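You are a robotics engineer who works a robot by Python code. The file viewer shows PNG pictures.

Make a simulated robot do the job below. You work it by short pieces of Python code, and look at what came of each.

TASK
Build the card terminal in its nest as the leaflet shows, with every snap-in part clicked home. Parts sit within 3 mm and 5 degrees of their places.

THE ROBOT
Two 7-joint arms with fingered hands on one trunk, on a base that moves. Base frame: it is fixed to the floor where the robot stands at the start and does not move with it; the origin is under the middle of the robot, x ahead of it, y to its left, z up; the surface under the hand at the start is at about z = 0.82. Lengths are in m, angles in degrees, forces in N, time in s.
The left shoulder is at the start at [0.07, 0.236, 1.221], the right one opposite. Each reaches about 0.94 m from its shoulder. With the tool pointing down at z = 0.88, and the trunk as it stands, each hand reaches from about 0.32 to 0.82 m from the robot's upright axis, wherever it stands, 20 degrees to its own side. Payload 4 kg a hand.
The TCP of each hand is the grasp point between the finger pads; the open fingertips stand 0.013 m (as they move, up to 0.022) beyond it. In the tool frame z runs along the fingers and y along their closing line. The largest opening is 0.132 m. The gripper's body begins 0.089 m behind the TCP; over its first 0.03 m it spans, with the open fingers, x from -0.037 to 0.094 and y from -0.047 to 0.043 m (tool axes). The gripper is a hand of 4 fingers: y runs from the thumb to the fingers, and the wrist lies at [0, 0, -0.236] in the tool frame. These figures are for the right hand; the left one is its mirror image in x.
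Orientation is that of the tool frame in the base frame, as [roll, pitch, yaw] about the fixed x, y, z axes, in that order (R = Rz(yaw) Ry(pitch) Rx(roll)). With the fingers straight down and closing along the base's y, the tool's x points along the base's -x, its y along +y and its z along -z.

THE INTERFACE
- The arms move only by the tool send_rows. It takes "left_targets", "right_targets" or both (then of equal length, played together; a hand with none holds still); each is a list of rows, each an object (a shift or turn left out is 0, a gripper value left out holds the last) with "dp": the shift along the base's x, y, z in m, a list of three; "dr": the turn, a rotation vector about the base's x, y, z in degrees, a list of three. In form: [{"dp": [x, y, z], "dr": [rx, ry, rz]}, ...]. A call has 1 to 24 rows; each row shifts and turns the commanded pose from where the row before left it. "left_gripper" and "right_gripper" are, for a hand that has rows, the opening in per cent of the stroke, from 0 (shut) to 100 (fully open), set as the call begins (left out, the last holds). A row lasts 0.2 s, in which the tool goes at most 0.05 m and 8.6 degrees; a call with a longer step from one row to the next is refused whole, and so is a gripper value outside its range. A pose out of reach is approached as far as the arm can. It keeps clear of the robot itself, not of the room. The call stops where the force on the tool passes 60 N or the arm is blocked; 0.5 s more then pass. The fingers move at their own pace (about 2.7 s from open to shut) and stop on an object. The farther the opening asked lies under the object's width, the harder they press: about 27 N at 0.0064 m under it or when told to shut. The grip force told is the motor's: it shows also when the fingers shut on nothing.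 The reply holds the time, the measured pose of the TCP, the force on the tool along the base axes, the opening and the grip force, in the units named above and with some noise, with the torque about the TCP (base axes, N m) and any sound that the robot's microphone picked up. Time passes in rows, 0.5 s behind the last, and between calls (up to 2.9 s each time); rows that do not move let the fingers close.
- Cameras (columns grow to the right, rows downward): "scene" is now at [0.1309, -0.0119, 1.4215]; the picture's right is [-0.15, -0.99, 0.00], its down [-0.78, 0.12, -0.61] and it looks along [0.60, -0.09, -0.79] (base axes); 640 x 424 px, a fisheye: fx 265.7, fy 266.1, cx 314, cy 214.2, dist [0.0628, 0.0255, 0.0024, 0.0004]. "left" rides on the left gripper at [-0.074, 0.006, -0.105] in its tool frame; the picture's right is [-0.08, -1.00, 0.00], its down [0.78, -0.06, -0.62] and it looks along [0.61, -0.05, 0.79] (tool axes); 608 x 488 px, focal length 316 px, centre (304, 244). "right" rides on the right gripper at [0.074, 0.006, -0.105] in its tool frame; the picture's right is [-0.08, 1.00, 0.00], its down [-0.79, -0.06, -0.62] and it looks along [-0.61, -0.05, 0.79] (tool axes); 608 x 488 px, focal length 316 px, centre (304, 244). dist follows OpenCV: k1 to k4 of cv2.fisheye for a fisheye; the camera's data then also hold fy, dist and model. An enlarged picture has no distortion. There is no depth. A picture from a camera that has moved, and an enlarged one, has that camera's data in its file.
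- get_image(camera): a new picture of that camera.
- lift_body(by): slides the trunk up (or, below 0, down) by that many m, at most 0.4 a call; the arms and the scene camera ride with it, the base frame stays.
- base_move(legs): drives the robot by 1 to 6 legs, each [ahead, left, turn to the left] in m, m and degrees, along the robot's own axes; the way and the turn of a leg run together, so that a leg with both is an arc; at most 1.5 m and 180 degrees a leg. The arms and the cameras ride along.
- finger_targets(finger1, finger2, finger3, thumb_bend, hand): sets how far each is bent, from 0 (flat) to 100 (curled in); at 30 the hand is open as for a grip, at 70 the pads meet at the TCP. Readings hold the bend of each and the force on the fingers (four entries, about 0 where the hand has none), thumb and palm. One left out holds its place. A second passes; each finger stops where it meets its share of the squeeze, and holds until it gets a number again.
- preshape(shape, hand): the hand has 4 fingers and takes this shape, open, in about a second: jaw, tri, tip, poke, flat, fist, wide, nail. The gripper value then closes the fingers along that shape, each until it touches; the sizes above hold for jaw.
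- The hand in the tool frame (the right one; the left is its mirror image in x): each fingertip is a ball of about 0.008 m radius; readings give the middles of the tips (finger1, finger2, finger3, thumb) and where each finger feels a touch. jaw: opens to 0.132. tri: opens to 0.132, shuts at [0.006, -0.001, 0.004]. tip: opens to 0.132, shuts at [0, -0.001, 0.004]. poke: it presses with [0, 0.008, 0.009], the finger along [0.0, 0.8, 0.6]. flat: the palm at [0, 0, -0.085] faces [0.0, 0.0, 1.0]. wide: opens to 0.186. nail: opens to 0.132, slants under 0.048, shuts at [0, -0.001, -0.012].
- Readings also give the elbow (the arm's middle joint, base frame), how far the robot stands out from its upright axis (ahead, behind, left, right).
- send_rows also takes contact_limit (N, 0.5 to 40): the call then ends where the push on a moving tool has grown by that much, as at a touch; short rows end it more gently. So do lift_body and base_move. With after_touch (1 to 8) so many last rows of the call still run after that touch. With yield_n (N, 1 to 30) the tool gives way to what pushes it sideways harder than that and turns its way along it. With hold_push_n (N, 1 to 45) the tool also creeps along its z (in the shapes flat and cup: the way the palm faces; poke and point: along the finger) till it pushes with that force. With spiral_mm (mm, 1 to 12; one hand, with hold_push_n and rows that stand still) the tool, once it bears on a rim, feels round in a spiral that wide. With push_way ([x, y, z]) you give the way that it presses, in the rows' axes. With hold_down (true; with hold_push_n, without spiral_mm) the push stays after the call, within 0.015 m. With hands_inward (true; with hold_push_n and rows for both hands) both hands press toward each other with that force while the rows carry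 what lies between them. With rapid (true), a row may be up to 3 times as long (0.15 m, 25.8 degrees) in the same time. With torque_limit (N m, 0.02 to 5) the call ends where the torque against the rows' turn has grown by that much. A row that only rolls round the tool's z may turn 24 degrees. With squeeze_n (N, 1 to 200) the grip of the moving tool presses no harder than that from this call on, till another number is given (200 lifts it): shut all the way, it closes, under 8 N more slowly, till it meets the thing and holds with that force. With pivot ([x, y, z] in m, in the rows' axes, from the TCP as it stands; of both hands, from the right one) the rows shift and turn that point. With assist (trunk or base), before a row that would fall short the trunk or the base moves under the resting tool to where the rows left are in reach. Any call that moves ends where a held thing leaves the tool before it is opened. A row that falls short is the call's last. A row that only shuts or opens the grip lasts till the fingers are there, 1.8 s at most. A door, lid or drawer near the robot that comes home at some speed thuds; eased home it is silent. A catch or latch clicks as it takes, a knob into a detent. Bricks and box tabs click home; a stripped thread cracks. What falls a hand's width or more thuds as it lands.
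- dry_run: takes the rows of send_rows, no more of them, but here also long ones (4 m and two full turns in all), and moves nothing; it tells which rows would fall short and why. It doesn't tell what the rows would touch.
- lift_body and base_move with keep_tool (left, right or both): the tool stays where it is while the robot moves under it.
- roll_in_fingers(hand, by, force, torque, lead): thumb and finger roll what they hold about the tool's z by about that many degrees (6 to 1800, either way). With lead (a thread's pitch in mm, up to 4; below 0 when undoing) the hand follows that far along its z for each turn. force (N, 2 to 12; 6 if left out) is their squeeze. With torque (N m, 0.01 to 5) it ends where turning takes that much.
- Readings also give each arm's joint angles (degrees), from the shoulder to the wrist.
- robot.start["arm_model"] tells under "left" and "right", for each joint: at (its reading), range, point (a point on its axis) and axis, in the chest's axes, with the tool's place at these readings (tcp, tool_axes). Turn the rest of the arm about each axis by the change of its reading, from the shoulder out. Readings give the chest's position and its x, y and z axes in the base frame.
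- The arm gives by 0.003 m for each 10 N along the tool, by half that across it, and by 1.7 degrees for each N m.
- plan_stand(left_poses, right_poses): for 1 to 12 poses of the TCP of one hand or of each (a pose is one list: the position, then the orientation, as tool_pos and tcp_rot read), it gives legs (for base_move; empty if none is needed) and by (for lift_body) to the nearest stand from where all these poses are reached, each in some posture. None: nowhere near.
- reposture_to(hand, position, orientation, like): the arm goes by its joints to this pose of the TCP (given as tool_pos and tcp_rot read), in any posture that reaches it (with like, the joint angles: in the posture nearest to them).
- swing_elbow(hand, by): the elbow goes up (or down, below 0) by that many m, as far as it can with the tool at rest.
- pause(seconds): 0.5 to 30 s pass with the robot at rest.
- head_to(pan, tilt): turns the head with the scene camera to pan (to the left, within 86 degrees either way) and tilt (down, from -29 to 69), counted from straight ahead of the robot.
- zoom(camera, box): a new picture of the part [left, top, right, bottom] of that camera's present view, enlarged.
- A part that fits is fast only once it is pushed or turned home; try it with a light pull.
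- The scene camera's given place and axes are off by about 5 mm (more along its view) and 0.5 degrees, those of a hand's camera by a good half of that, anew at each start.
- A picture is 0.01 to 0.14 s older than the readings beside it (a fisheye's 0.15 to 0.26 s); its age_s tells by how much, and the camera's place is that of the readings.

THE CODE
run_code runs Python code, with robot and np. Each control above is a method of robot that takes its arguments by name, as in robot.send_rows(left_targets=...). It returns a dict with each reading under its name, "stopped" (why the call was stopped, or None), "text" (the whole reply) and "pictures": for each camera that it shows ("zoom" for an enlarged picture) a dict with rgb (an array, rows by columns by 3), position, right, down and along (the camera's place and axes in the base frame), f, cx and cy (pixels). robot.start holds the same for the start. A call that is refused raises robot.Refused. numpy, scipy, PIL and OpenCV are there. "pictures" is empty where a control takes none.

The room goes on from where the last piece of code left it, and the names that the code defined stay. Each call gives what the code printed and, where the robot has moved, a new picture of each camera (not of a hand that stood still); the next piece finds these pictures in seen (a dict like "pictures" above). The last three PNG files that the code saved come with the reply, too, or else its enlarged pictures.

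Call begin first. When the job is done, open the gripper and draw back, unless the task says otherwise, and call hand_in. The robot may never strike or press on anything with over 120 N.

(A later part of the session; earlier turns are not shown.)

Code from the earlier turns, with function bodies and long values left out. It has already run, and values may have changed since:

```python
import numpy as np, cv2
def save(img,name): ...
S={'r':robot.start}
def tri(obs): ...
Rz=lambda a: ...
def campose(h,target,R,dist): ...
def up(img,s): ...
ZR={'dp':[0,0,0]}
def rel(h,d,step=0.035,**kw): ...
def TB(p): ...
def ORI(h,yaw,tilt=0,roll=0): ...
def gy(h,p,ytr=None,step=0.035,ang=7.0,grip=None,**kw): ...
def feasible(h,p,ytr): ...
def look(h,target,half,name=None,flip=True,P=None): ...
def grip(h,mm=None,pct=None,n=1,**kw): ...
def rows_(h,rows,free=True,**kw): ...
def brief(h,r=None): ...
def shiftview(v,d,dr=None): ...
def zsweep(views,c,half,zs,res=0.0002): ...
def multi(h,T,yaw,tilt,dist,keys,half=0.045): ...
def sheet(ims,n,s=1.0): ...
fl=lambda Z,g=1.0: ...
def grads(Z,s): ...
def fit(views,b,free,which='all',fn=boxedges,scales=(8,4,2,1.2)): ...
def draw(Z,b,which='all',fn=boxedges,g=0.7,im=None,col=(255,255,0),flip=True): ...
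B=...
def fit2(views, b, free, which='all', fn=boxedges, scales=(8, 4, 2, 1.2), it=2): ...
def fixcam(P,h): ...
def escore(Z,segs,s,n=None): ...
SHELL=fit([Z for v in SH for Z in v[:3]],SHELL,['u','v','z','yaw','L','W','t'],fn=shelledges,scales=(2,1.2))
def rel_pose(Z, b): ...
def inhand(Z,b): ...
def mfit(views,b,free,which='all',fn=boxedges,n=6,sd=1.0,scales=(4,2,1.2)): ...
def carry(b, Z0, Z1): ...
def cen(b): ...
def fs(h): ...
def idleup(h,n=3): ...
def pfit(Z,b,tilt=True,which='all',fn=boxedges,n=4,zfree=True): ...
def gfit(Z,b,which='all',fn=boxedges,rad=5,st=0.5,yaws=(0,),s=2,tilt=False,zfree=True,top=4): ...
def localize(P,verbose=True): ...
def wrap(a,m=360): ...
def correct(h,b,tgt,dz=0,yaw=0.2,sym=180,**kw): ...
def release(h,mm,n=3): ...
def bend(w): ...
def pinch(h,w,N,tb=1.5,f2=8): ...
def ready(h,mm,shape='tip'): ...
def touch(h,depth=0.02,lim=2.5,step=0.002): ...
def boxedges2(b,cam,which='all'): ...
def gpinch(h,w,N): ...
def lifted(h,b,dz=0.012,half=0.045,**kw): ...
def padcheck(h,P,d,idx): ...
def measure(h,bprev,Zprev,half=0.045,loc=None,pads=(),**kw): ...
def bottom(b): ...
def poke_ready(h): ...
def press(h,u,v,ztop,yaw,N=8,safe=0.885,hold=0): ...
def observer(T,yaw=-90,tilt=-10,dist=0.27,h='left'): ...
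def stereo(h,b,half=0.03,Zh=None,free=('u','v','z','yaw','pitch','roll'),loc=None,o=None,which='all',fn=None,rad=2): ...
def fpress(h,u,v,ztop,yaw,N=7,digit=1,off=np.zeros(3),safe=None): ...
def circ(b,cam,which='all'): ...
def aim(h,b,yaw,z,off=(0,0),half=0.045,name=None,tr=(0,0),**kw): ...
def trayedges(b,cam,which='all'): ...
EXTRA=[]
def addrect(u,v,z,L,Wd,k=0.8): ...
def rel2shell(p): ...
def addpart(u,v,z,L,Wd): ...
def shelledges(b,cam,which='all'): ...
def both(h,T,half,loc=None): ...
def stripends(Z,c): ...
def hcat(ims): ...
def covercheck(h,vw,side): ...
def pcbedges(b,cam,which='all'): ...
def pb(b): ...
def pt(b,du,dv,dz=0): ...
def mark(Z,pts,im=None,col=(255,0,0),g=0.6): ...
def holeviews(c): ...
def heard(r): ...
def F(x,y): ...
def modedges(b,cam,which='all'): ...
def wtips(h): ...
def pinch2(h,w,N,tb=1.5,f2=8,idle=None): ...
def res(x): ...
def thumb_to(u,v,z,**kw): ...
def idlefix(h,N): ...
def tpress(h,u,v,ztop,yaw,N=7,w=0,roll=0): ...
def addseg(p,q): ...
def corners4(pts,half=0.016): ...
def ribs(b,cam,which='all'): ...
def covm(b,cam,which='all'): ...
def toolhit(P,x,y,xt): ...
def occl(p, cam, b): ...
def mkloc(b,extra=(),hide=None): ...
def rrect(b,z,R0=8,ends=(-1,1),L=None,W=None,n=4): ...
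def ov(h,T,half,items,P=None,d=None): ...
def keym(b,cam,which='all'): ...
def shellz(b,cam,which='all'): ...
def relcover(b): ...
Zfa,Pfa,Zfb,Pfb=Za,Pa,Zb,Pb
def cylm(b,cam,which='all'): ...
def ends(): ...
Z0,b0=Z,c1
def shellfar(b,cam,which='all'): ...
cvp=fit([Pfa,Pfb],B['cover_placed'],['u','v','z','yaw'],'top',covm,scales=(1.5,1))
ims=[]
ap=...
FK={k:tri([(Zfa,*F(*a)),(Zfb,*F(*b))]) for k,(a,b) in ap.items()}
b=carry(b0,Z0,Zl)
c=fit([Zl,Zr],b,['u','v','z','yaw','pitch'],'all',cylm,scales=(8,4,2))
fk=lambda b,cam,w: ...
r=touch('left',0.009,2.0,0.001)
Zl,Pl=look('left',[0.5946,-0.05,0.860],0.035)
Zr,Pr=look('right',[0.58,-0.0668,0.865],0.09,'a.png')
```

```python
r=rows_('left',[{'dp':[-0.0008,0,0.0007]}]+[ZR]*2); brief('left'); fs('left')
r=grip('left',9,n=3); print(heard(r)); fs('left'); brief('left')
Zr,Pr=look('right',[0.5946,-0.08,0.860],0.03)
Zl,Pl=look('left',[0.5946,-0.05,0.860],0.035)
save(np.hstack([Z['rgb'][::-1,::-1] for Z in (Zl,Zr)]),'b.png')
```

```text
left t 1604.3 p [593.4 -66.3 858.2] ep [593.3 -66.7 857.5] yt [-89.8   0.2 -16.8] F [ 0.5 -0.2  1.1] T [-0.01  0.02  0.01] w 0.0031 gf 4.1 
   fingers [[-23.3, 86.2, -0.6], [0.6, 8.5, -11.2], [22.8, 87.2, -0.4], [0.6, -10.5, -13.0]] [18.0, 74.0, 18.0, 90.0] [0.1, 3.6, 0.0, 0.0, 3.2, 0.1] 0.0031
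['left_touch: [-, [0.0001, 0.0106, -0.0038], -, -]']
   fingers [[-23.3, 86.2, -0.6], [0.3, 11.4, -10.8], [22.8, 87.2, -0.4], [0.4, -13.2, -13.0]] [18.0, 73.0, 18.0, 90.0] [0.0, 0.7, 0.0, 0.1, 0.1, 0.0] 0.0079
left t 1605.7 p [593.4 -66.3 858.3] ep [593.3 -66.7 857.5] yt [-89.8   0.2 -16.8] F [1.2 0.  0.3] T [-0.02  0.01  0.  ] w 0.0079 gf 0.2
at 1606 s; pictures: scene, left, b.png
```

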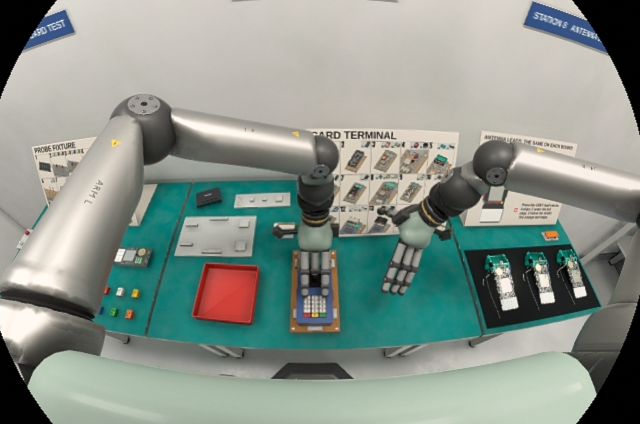

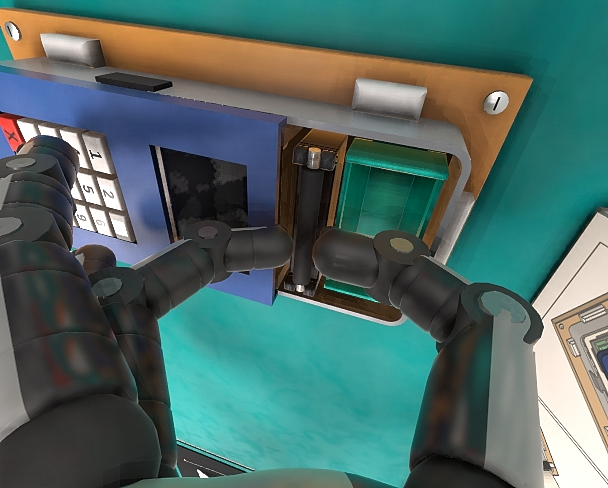

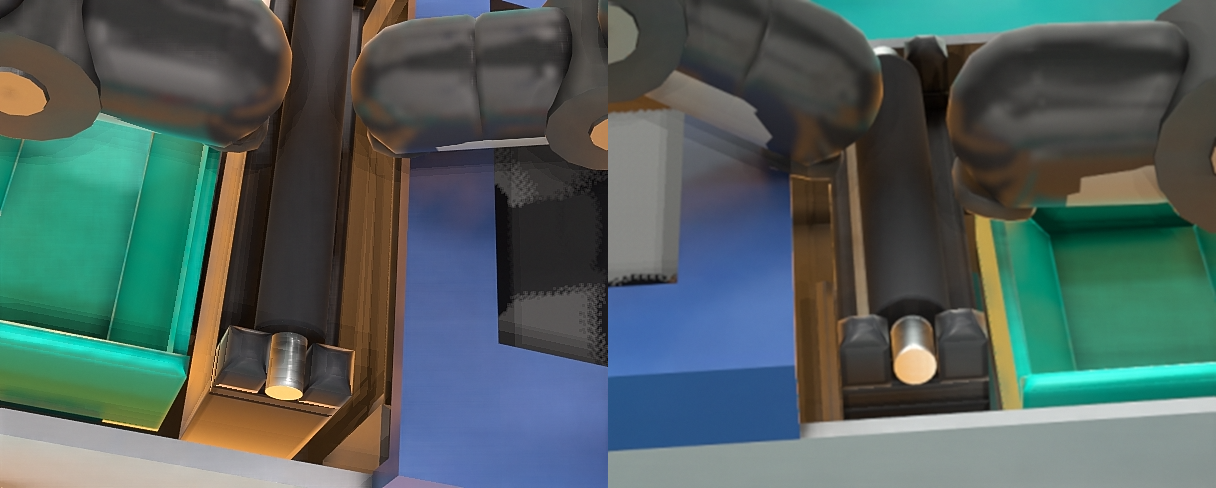

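```python
r=rel('left',[0,0,0.03],step=0.005); print(heard(r))
gy('left',[0.595,-0.05,0.91],[-135,0,-5],step=0.02)
gy('left',[0.5948,-0.0665,0.905],[-180,0,0],step=0.02)
ready('left',30,'tip')
ok=tpress('left',594.9,-66.3,861.5,-180,N=8,w=7,roll=-1); print(ok)
Zr,Pr=look('right',[0.5946,-0.08,0.860],0.03)
Zl,Pl=look('left',[0.5946,-0.0668,0.858],0.045)
save(np.hstack([Z['rgb'][::-1,::-1] for Z in (Zl,Zr)]),'b.png')
```

```text
[]
   fingers [[-22.7, 103.3, -12.8], [0.7, 22.0, 5.0], [23.1, 103.5, -12.3], [0.3, -25.4, 3.0]] [0.0, 61.0, 0.0, 61.0] [0.1, 0.0, 0.1, 0.0, 0.1, 0.1] 0.0307
   fingers [[-22.7, 103.3, -12.8], [0.1, 11.5, 4.0], [23.6, 102.2, -11.9], [0.5, -13.5, 3.6]] [1.0, 68.0, 2.0, 68.0] [0.0, 0.0, 0.0, 0.0, 0.1, 0.0] 0.0059
   >> heard: snap | stopped in row 6 (left hand): TOUCH
left t 1621.5 p [595.  -67.1 875.1] ep [595.  -66.3 875.1] yt [-180.     0.2   -1.3] F [0.2 0.1 0.1] T [ 0.02 -0.06 -0.02] w 0.0067 gf 0.0 STOP
['heard: snap']
left t 1622.7 p [595.7 -66.9 875.8] ep [595.  -66.3 875.8] yt [-180.     0.2   -1. ] F [-0.4 -1.9  8. ] T [-0.16  0.02 -0.01] w 0.0068 gf 0.0 
['left_touch: [-, -, -, [-0.0001, -0.0142, 0.0134]]']
True
at 1624 s; pictures: scene, left, b.png
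```

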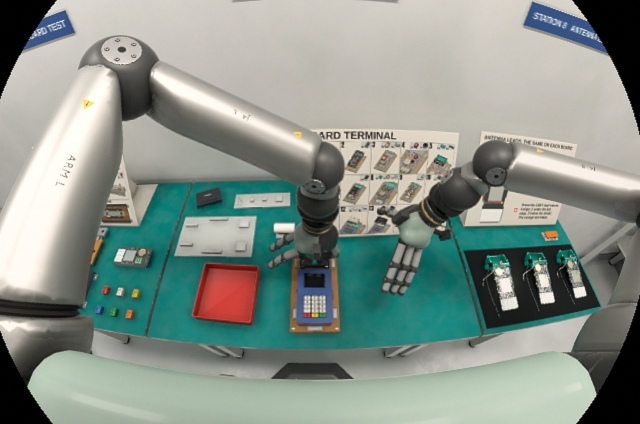

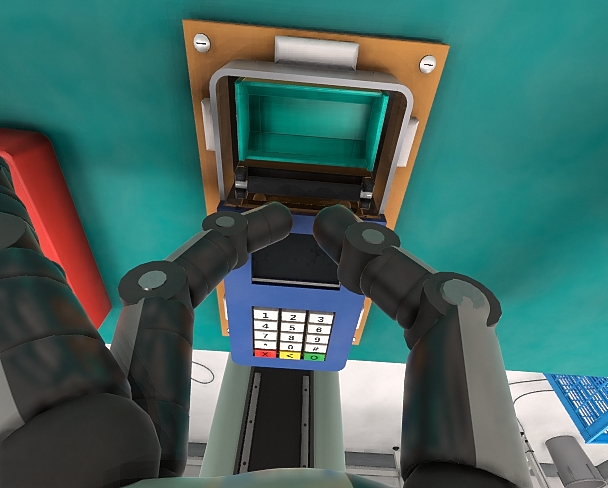

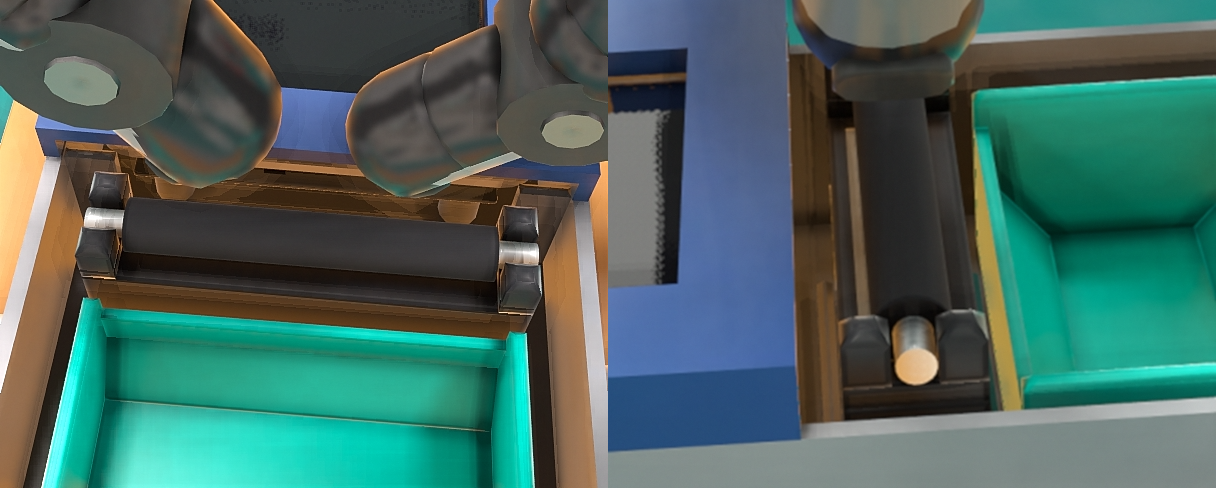

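```python
gy('right',[0.56,-0.25,0.99],[90,-5])
ready('left',90,'tip')
gy('left',[0.62,0.0,0.94],[-140,0,0])
T=np.array([0.7255,0.019,0.8375])
observer(T,-90,0,0.21,'left')
Z1,P1=look('left',T,0.05,'a.png')
gy('left',[0.68,0.05,0.93],[-45,0,0])
observer(T,0,0,0.21,'left')
Z2,P2=look('left',T,0.05,'b.png')
save(np.hstack([P1['rgb'][::-1,::-1],P2['rgb'][::-1,::-1]]),'c.png')
```

```text
fingers [[-22.7, 103.3, -12.8], [0.2, 52.8, 5.5], [23.6, 102.2, -11.9], [0.2, -54.7, 4.1]] [1.0, 43.0, 2.0, 44.0] [0.1, 0.0, 0.1, 0.0, 0.0, 0.0] 0.0874
observer [0.721 0.073 0.899] True
observer [0.671 0.014 0.899] True
at 1636 s; pictures: scene, right, left, a.png, b.png, c.png
```

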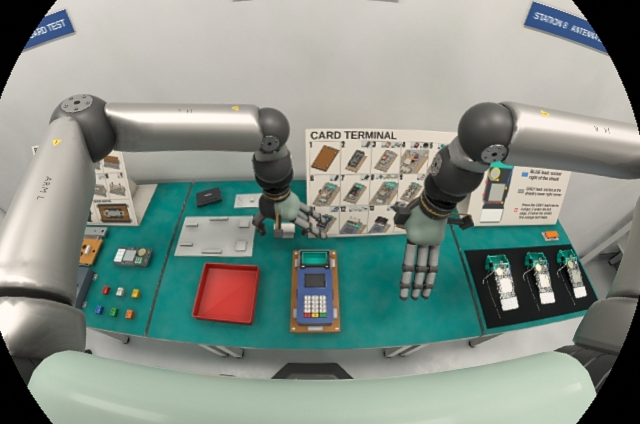

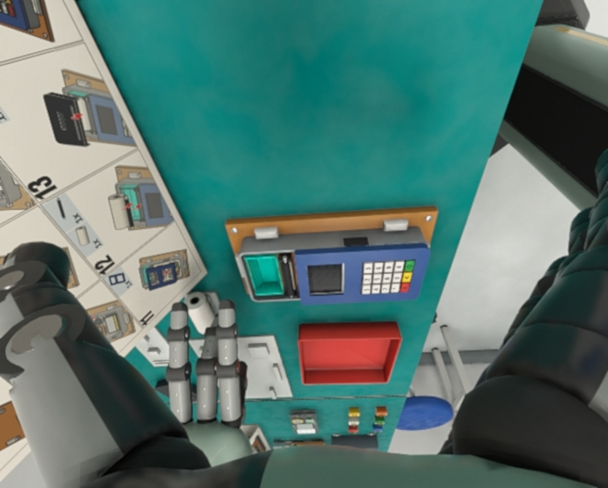

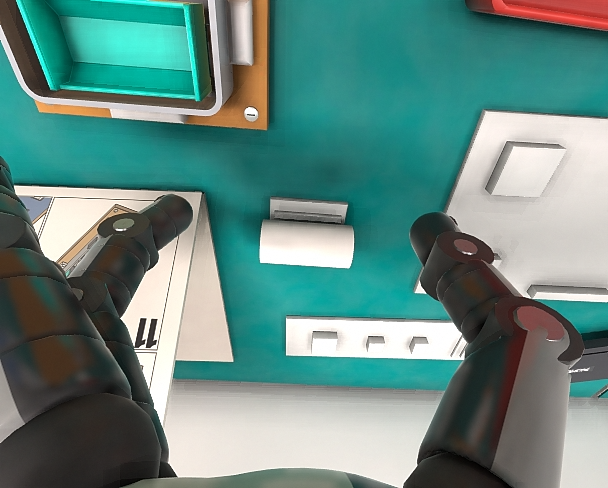

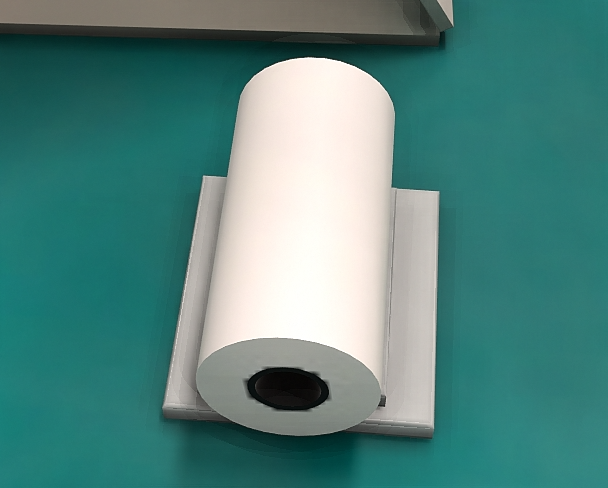

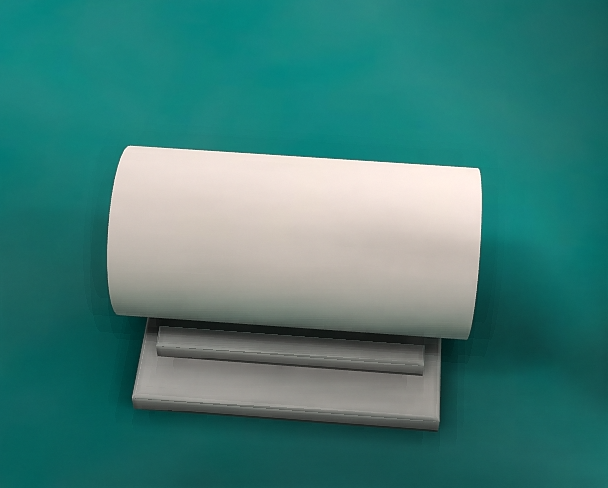

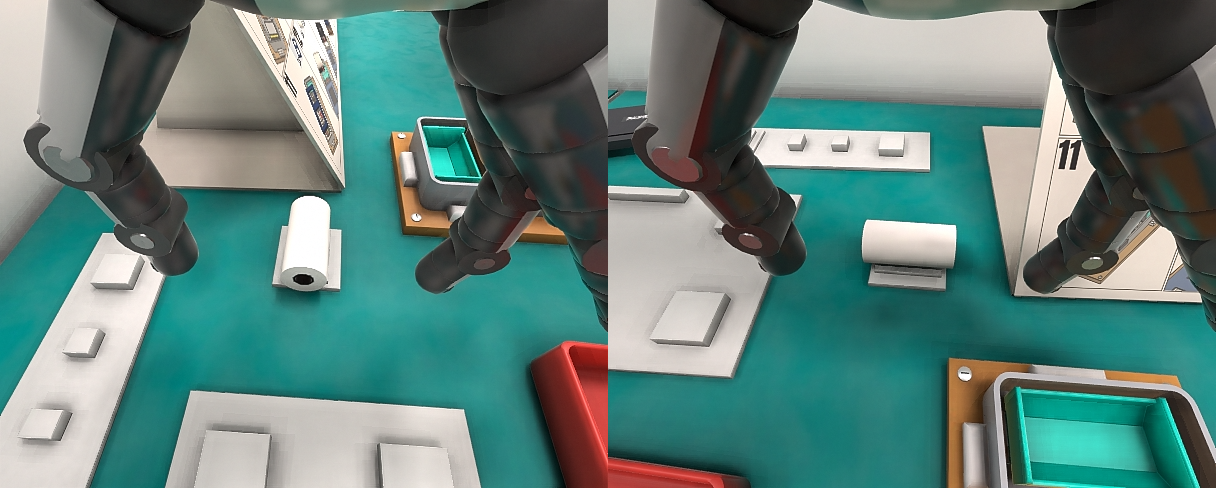

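```python
pr=dict(u=725.5,v=19.3,z=837.5,yaw=90,L=57,R=14)
pr=fit([Z1,Z2],pr,['u','v','z','yaw'],'all',cylm,scales=(12,8,4,2)); pr=fit([Z1,Z2],pr,['L','R','u','v','z','yaw'],'all',cylm,scales=(4,2))
print({k:round(float(v),2) for k,v in pr.items()})
save(np.hstack([draw(Z,pr,'all',cylm) for Z in (Z1,Z2)]),'a.png')
print('leaflet foot',tri([(P1,*F(343,186)),(P2,*F(1014-608,295))]))
def hitv(P,x,y,v):
    d=P['along']+P['right']*(x-P['cx'])/P['f']+P['down']*(y-P['cy'])/P['f']; t=(v-P['position'][1])/d[1]; return (P['position']+t*d).round(4)
v0=tri([(P1,*F(343,186)),(P2,*F(1014-608,295))])[0][1]
print([hitv(P1,*F(*p),v0) for p in ((343,186),(295,100),(237,10))]); print([hitv(P2,*F(*p),v0) for p in ((1033-608,170),(1050-608,65))])
# tray, from the earlier two views
tr=dict(u=621.3,v=-66.4,z=853.5,yaw=90)
for nm,a,b in [('FR',(84,66),(84,448)),('NR',(293,75),(117,256)),('FL',(15,422),(498,480)),('NL',(258,436),(497,279))]:
    print(nm,tri([(Zfa,*F(*a)),(Zfb,*F(*b))]))
```

```text
{'u': 724.68, 'v': 19.66, 'z': 838.35, 'yaw': 90.1, 'L': 57.16, 'R': 14.02, 'score': 32.05}
leaflet foot (array([ 0.7002, -0.0489,  0.8256]), [[-0.8, -1.1], [-1.1, 1.4]])
[array([ 0.701 , -0.0489,  0.8267]), array([ 0.7385, -0.0489,  0.8968]), array([ 0.7681, -0.0489,  0.9444])]
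[array([ 0.7467, -0.0489,  0.8849]), array([ 0.777 , -0.0489,  0.9284])]
FR (array([ 0.6384, -0.0969,  0.8546]), [[-1.4, 1.6], [-1.6, -1.7]])
NR (array([ 0.6049, -0.098 ,  0.8536]), [[0.1, -0.1], [0.1, 0.1]])
FL (array([ 0.638 , -0.0353,  0.8555]), [[3.3, -3.1], [3.1, 2.8]])
NL (array([ 0.6048, -0.0356,  0.8555]), [[4.1, -4.4], [3.6, 3.5]])
at 1636 s; pictures: a.png
```

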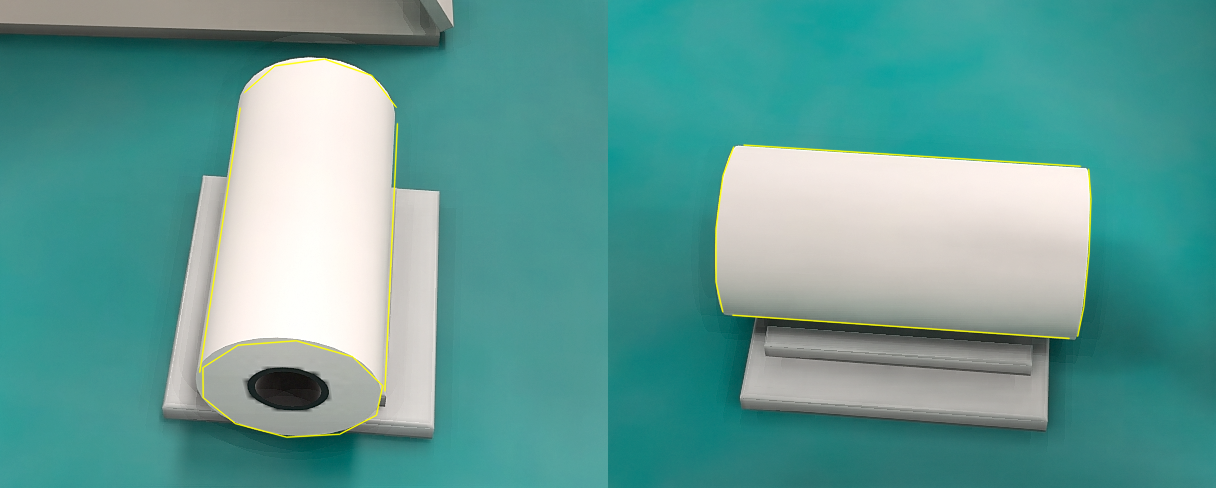

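```python
B['roll']=pr
gy('left',[0.68,0.05,0.93],[-60,0,0])
gy('left',[0.70,0.06,0.92],[-120,0,0])
gy('left',[0.72,0.05,0.91],[-180,0,0])
ready('left',66,'tip')
gy('left',[0.725,0.0200,0.885],[-180,0,-1.3],step=0.01,contact_limit=3); brief('left')
Z,P=look('left',[0.725,0.0197,0.845],0.05)
c=fit([Z],pr,['u','v','yaw'],'all',cylm,scales=(6,4,2)); print(pb(c),inhand(Z,c)); print(wtips('left'))
save(np.hstack([Z['rgb'][::-1,::-1],draw(Z,c,'all',cylm)]),'a.png')
```

```text
fingers [[-22.7, 103.3, -12.8], [-0.9, 41.1, 4.5], [23.6, 102.2, -11.9], [0.2, -42.4, 4.1]] [1.0, 50.0, 1.0, 49.0] [0.1, 0.0, 0.0, 0.0, 0.1, 0.0] 0.0661
left t 1647.6 p [724.7  20.3 886.6] ep [724.9  20.1 885.4] yt [-180.1    0.3   -1.3] F [-0.2  0.7  0.2] T [ 0.01  0.02 -0.04] w 0.0661 gf 0.1 
{'u': 724.41, 'v': 20.16, 'z': 838.35, 'yaw': 89.98, 'R': 14.02, 'score': 40.56} [ 0.327  -1.0396 47.3297]
[[747.7 123.  900.7]
 [725.9  61.3 881.8]
 [701.8 123.3 899.6]
 [724.7 -22.2 880.3]]
at 1648 s; pictures: scene, left, a.png
```

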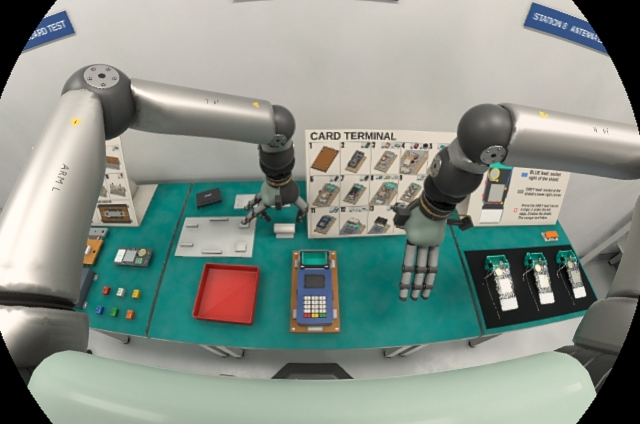

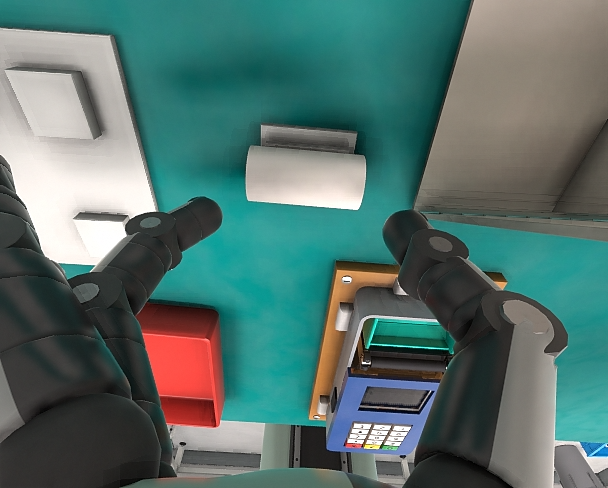

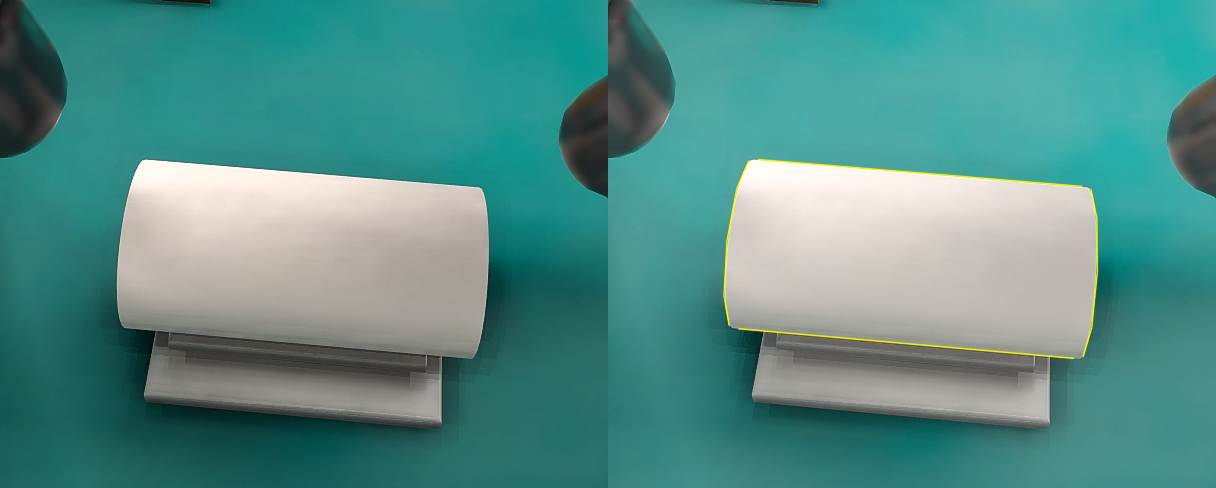

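```python
r=gy('left',[0.7247,0.0202,0.853],[-180,0,-1.3],step=0.004,contact_limit=2.5); brief('left'); print(wtips('left'))
if not r['stopped']:
    r=rows_('left',[ZR]*7,left_gripper=46/132*100,squeeze_n=7); brief('left'); fs('left'); print(heard(r))
    if S['r']['left_gripper_force']<5.5:
        r=rows_('left',[ZR]*3); brief('left'); fs('left'); print(heard(r))
    Z0,P=look('left',[0.725,0.0197,0.84],0.05)
    c0=fit([Z0],c,['u','v','yaw'],'all',cylm,scales=(6,4,2)); print(pb(c0),inhand(Z0,c0))
    r=rel('left',[0,0,0.010],step=0.003); brief('left'); fs('left'); print(heard(r))
    Z,P=look('left',[0.725,0.0197,0.85],0.05)
    c1=fit([Z],carry(c0,Z0,Z),['u','v','yaw'],'all',cylm,scales=(6,4,2)); print(pb(c1),inhand(Z,c1))
    save(np.hstack([Z['rgb'][::-1,::-1],draw(Z,c1,'all',cylm)]),'a.png')
```

```text
left t 1650.0 p [724.4  20.4 853.4] ep [724.6  20.3 853.1] yt [-180.1   -0.2   -1.3] F [-0.5 -0.4 -0.1] T [ 0.02 -0.02  0.02] w 0.0661 gf 0.0 
[[747.6 123.2 868.1]
 [725.6  61.4 849.5]
 [701.7 123.5 867.5]
 [724.3 -22.  848. ]]
left t 1652.2 p [724.5  20.4 853.4] ep [724.6  20.3 853.1] yt [-180.1   -0.2   -1.3] F [-0.4 -0.3 -0.3] T [-0.01  0.01  0.  ] w 0.052 gf 6.8 
   fingers [[-23.3, 78.9, 2.4], [0.0, 34.6, 4.9], [22.5, 79.4, 3.1], [0.4, -34.9, 4.0]] [25.0, 54.0, 25.0, 55.0] [0.0, 6.6, 0.1, 0.0, 6.6, 0.1] 0.052
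['left_touch: [-, [-0.0002, 0.0294, 0.0049], -, [-0.0002, -0.0272, 0.0034]]']
{'u': 724.79, 'v': 21.04, 'z': 838.35, 'yaw': 89.66, 'R': 14.02, 'score': 32.3} [-0.5532  0.54   14.7861]
left t 1653.5 p [723.6  18.8 863. ] ep [724.4  20.  863.1] yt [-180.1   -0.2   -1.3] F [ 0.3 -0.1 -0.3] T [0.   0.03 0.02] w 0.052 gf 6.6 
   fingers [[-23.3, 78.9, 2.4], [0.0, 34.6, 4.9], [22.5, 79.4, 3.1], [0.4, -34.9, 4.0]] [26.0, 54.0, 26.0, 55.0] [0.1, 6.6, 0.1, 0.1, 6.5, 0.1] 0.052
['left_touch: [-, [-0.0005, 0.029, 0.0052], -, [-0.0005, -0.0281, 0.0041]]']
{'u': 724.26, 'v': 20.45, 'z': 848.4, 'yaw': 89.66, 'R': 14.02, 'score': 33.59, 'pitch': 0.05, 'roll': -0.02} [-0.5824  0.5481 14.7861]
at 1654 s; pictures: scene, left, a.png
```

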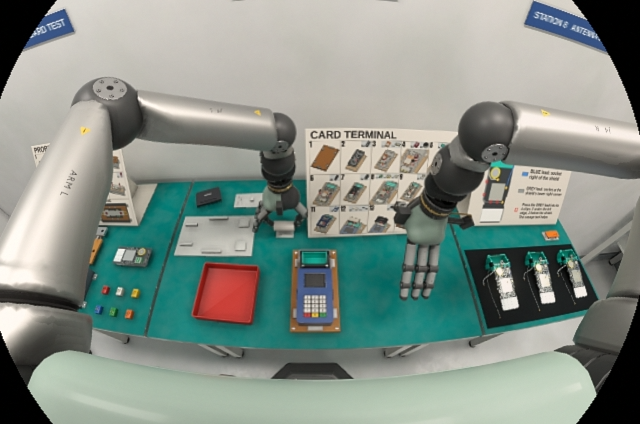

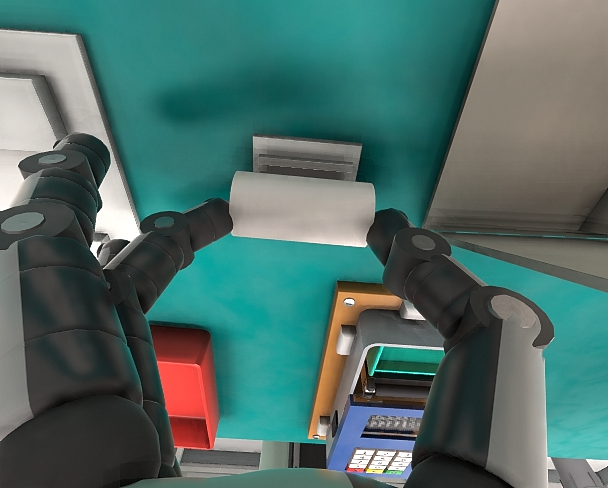

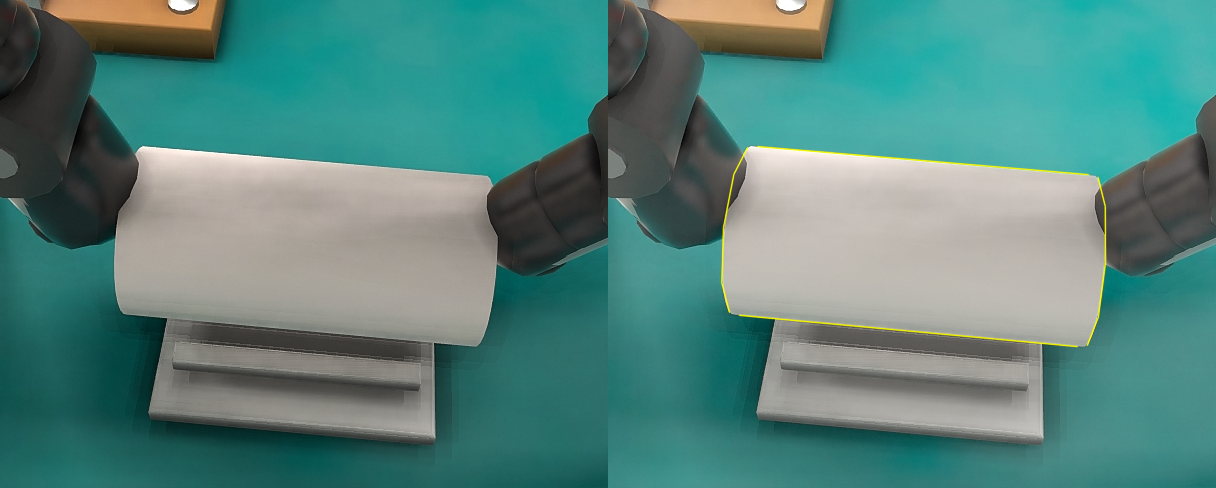

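```python
Z0,b0=Z,c1
gy('left',[0.715,0.022,0.895],[-180,0,-1.3],step=0.012)
gy('left',[0.635,0.015,0.905],[-180,0,-1.3],step=0.02)
gy('left',[0.6215,-0.0672,0.900],[-179.6,0,-1.3],step=0.02); brief('left'); fs('left')
T=np.array([0.62,-0.0668,0.86])
for yaw,tilt,dist in [(70,-20,0.33),(80,-20,0.33),(90,-20,0.33)]:
    p=campose('right',T,ORI('right',yaw,tilt),dist); ok=feasible('right',p,[yaw,tilt]); print(yaw,tilt,p.round(3),ok[0])
    if ok[0]: gy('right',p,[yaw,tilt],step=0.02); break
r=gy('left',[0.6215,-0.0672,0.886],[-179.6,0,-1.3],step=0.004,contact_limit=2.5); brief('left')
def locfar(P,verbose=True):
    s=gfit(P,SHELL,fn=lambda b,c,w='all':shellfar(b,c)+covm(dict(cvp,u=cvp['u']+b['u']-SHELL['u'],v=cvp['v']+b['v']-SHELL['v'],z=863.2+b['z']-SHELL['z']),c,'top'),rad=2,s=1.2,top=3)
    d=cen(SHELL)-cen(s); print('  loc',(d*1000).round(2),round(s['score'],1)); return d,s
Zl,Pl=look('left',[0.6215,-0.0668,0.862],0.05); Zr,Pr=look('right',[0.6215,-0.0668,0.862],0.05)
b=carry(b0,Z0,Zl); c=fit([Zl],b,['u','v','yaw'],'all',cylm,scales=(4,2)); print(pb(c))
tray=lambda: rrect(dict(u=621.5,v=-66.5,z=853.5,yaw=0.1,L=34,W=63.3),0,R0=0.01,n=1)+rrect(dict(u=621.5,v=-66.5,z=853.5,yaw=0.1,L=34,W=60),0,R0=0.01,n=1)+rrect(SHELL,0)
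save(np.vstack([np.hstack([Z['rgb'][::-1,::-1] for Z in (Zl,Zr)]),np.hstack([draw(Z,c,'all',lambda b,cam,w:cylm(b,cam,w)+tray()) for Z in (Zl,Zr)])]),'a.png')
```

```text
left t 1658.0 p [622.  -66.  898.2] ep [621.6 -66.9 899.6] yt [-179.6    0.2   -1.4] F [ 0.7 -0.4  0.2] T [0.01 0.01 0.  ] w 0.052 gf 7.3 
   fingers [[-23.3, 78.9, 2.4], [0.0, 34.6, 4.9], [22.5, 79.4, 3.1], [0.4, -34.9, 4.0]] [26.0, 54.0, 26.0, 55.0] [0.0, 6.5, 0.0, 0.0, 6.4, 0.0] 0.052
70 -20 [ 0.551 -0.226  0.963] True
left t 1660.8 p [623.6 -67.5 886.3] ep [621.9 -67.3 886.1] yt [-179.3    0.1   -1.5] F [ 0.1 -0.6 -0.1] T [ 0.01 -0.01  0.01] w 0.052 gf 7.1 
{'u': 623.36, 'v': -66.63, 'z': 871.08, 'yaw': 90.3, 'R': 14.02, 'score': 41.04, 'pitch': -0.28, 'roll': -0.38}
at 1661 s; pictures: scene, right, left, a.png
```

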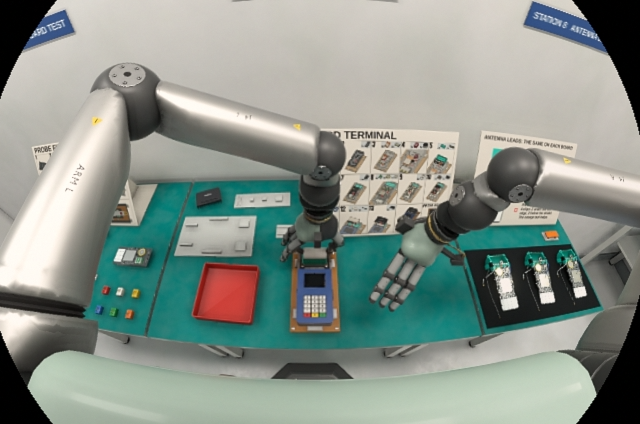

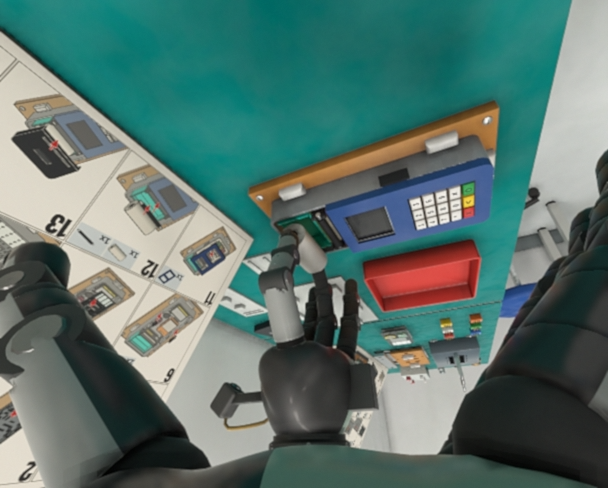

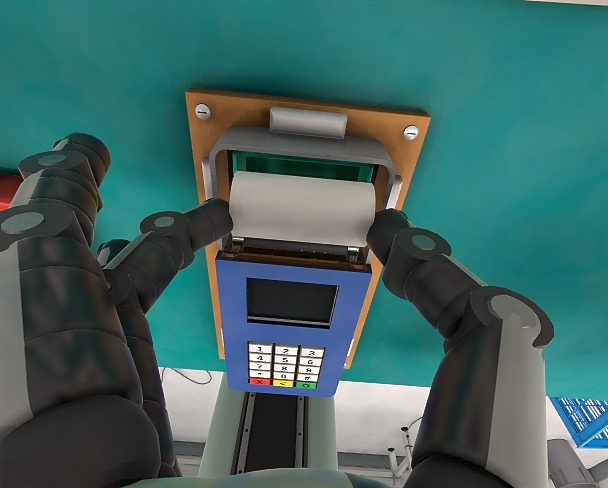

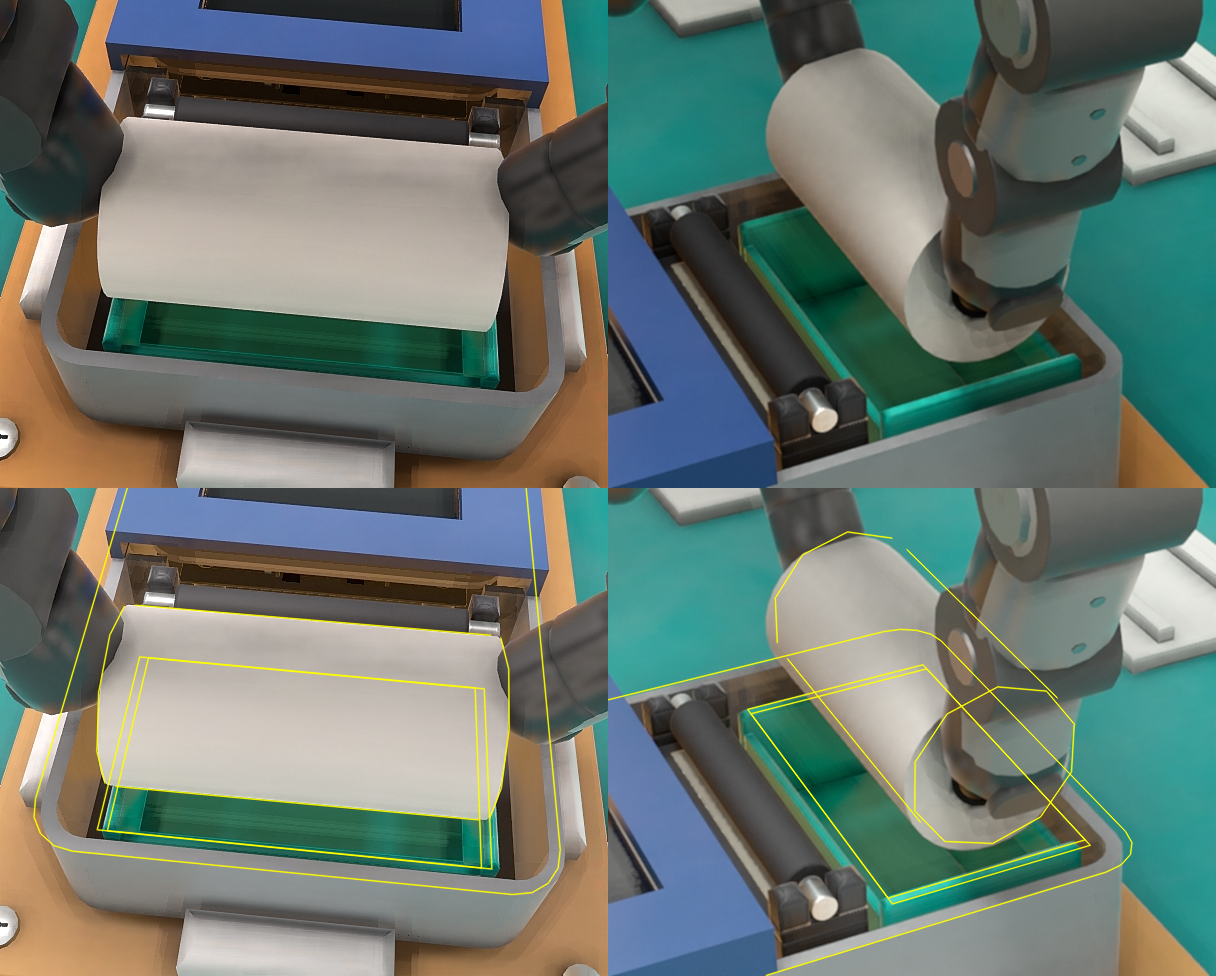

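```python
r=rows_('left',[{'dp':[-0.0012,0.0013,-0.0005]}]+[ZR]*2)
r=rel('left',[0,0,-0.009],step=0.002,contact_limit=2.5); brief('left'); print(heard(r))
Zl,Pl=look('left',[0.6215,-0.0668,0.858],0.05); Zr,Pr=look('right',[0.6215,-0.0668,0.858],0.05)
b=carry(b0,Z0,Zl); c=fit([Zl],b,['u','v','yaw'],'all',cylm,scales=(4,2)); print(pb(c))
save(np.vstack([np.hstack([Z['rgb'][::-1,::-1] for Z in (Zl,Zr)]),np.hstack([draw(Z,c,'all',lambda b,cam,w:cylm(b,cam,w)+tray()) for Z in (Zl,Zr)])]),'a.png')
```

```text
left t 1663.1 p [620.3 -65.9 875.2] ep [620.8 -66.1 876.3] yt [-179.2    0.1   -1.5] F [ 0.5 -0.1 -0.3] T [0.   0.04 0.  ] w 0.052 gf 6.5 
['left_touch: [-, [0.0003, 0.0294, 0.0052], -, [0.0004, -0.0277, 0.0043]]']
{'u': 621.13, 'v': -65.02, 'z': 861.16, 'yaw': 90.24, 'R': 14.02, 'score': 43.43, 'pitch': -0.3, 'roll': -0.28}
at 1663 s; pictures: scene, left, a.png
```

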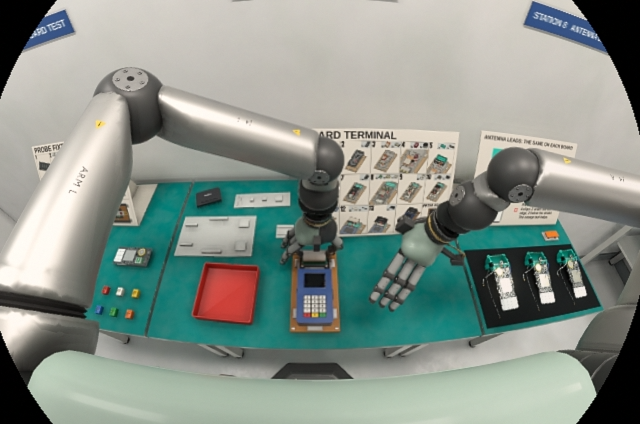

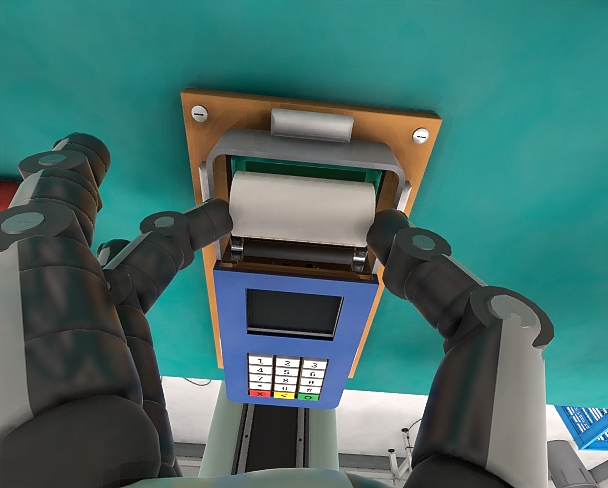

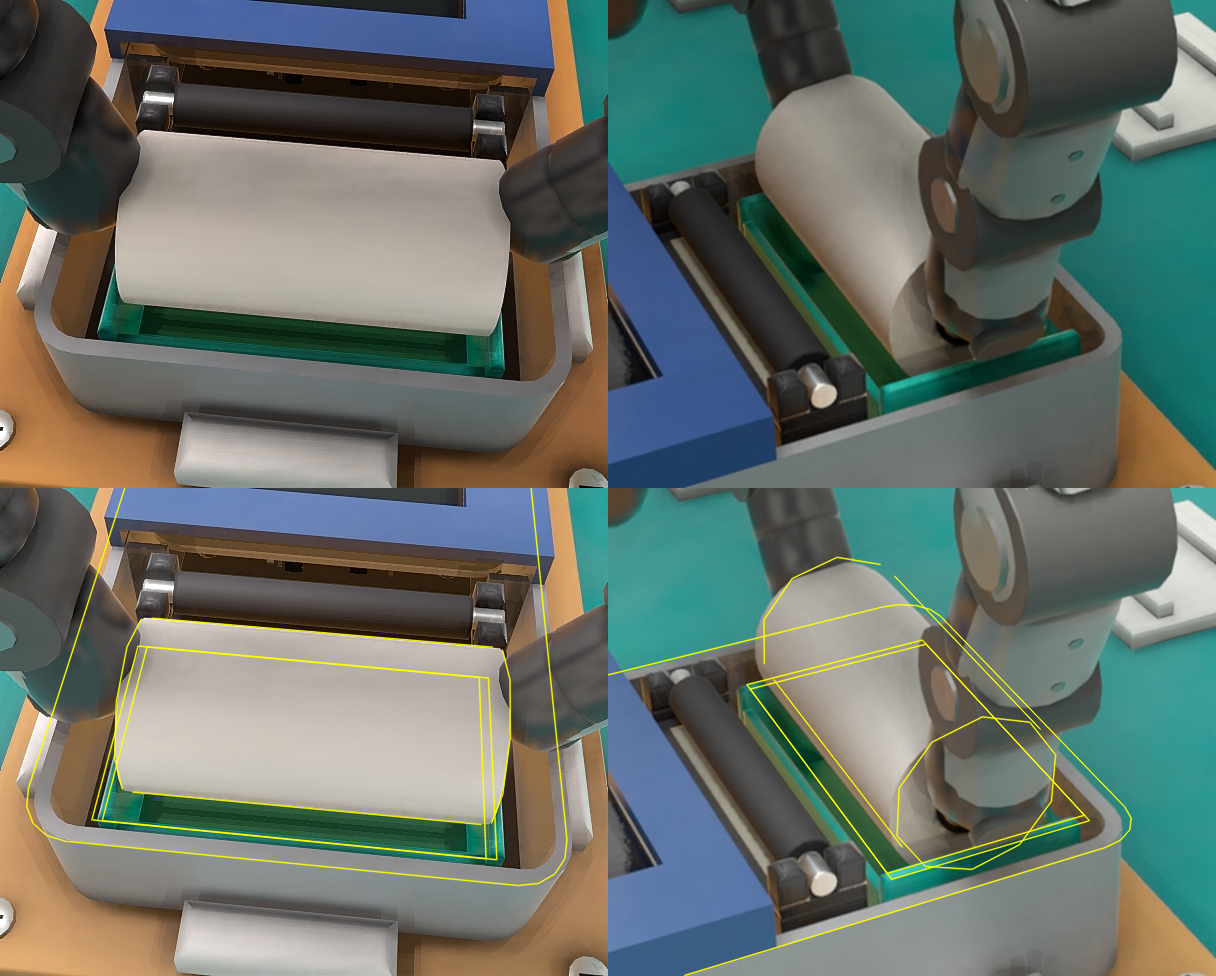

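```python
r=rows_('left',[{'dp':[0.0007,-0.0002,-0.001]}]+[ZR]*2,contact_limit=2.5)
r=touch('left',0.010,2.5,0.001); print(heard(r)); fs('left')
rows_('left',[{'dp':[0,0,0.0007]}]+[ZR]*1)
r=grip('left',62,n=4); print(heard(r)); fs('left'); brief('left')
r=rel('left',[0,0,0.025],step=0.005); print(heard(r)); brief('left')
Zl,Pl=look('left',[0.6215,-0.0668,0.855],0.05); Zr,Pr=look('right',[0.6215,-0.0668,0.855],0.05)
save(np.hstack([Z['rgb'][::-1,::-1] for Z in (Zl,Zr)]),'a.png')
```

```text
>> stopped in row 8 (left hand): TOUCH
left t 1666.0 p [621.3 -67.6 870.7] ep [621.5 -66.3 870.7] yt [-179.3    0.    -1.4] F [0.1 0.  0. ] T [ 0.04  0.02 -0.01] w 0.052 gf 7.0 STOP
['left_touch: [-, [0.0, 0.0301, 0.0053], -, [0.0009, -0.0278, 0.0037]]']
   fingers [[-23.3, 78.9, 2.4], [0.0, 34.6, 4.9], [22.5, 79.4, 3.1], [0.4, -34.9, 4.0]] [26.0, 54.0, 26.0, 55.0] [0.1, 6.6, 0.0, 0.0, 6.9, 0.0] 0.052
[]
   fingers [[-22.7, 102.0, -11.8], [-0.4, 39.2, 5.0], [22.7, 101.8, -12.7], [0.4, -39.7, 2.9]] [1.0, 51.0, 2.0, 51.0] [0.0, 0.1, 0.0, 0.0, 0.0, 0.0] 0.062
left t 1668.2 p [621.4 -67.5 870.9] ep [621.5 -66.3 871.4] yt [-179.4   -0.1   -1.5] F [-0.   0.2 -0.3] T [-0.    0.01  0.01] w 0.062 gf 0.1 
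[]
left t 1669.7 p [620.9 -67.1 896.7] ep [621.3 -66.6 896.5] yt [-179.4   -0.1   -1.5] F [-0.3 -0.1  0.2] T [ 0.   -0.02  0.  ] w 0.062 gf 0.1
at 1670 s; pictures: scene, left, a.png
```

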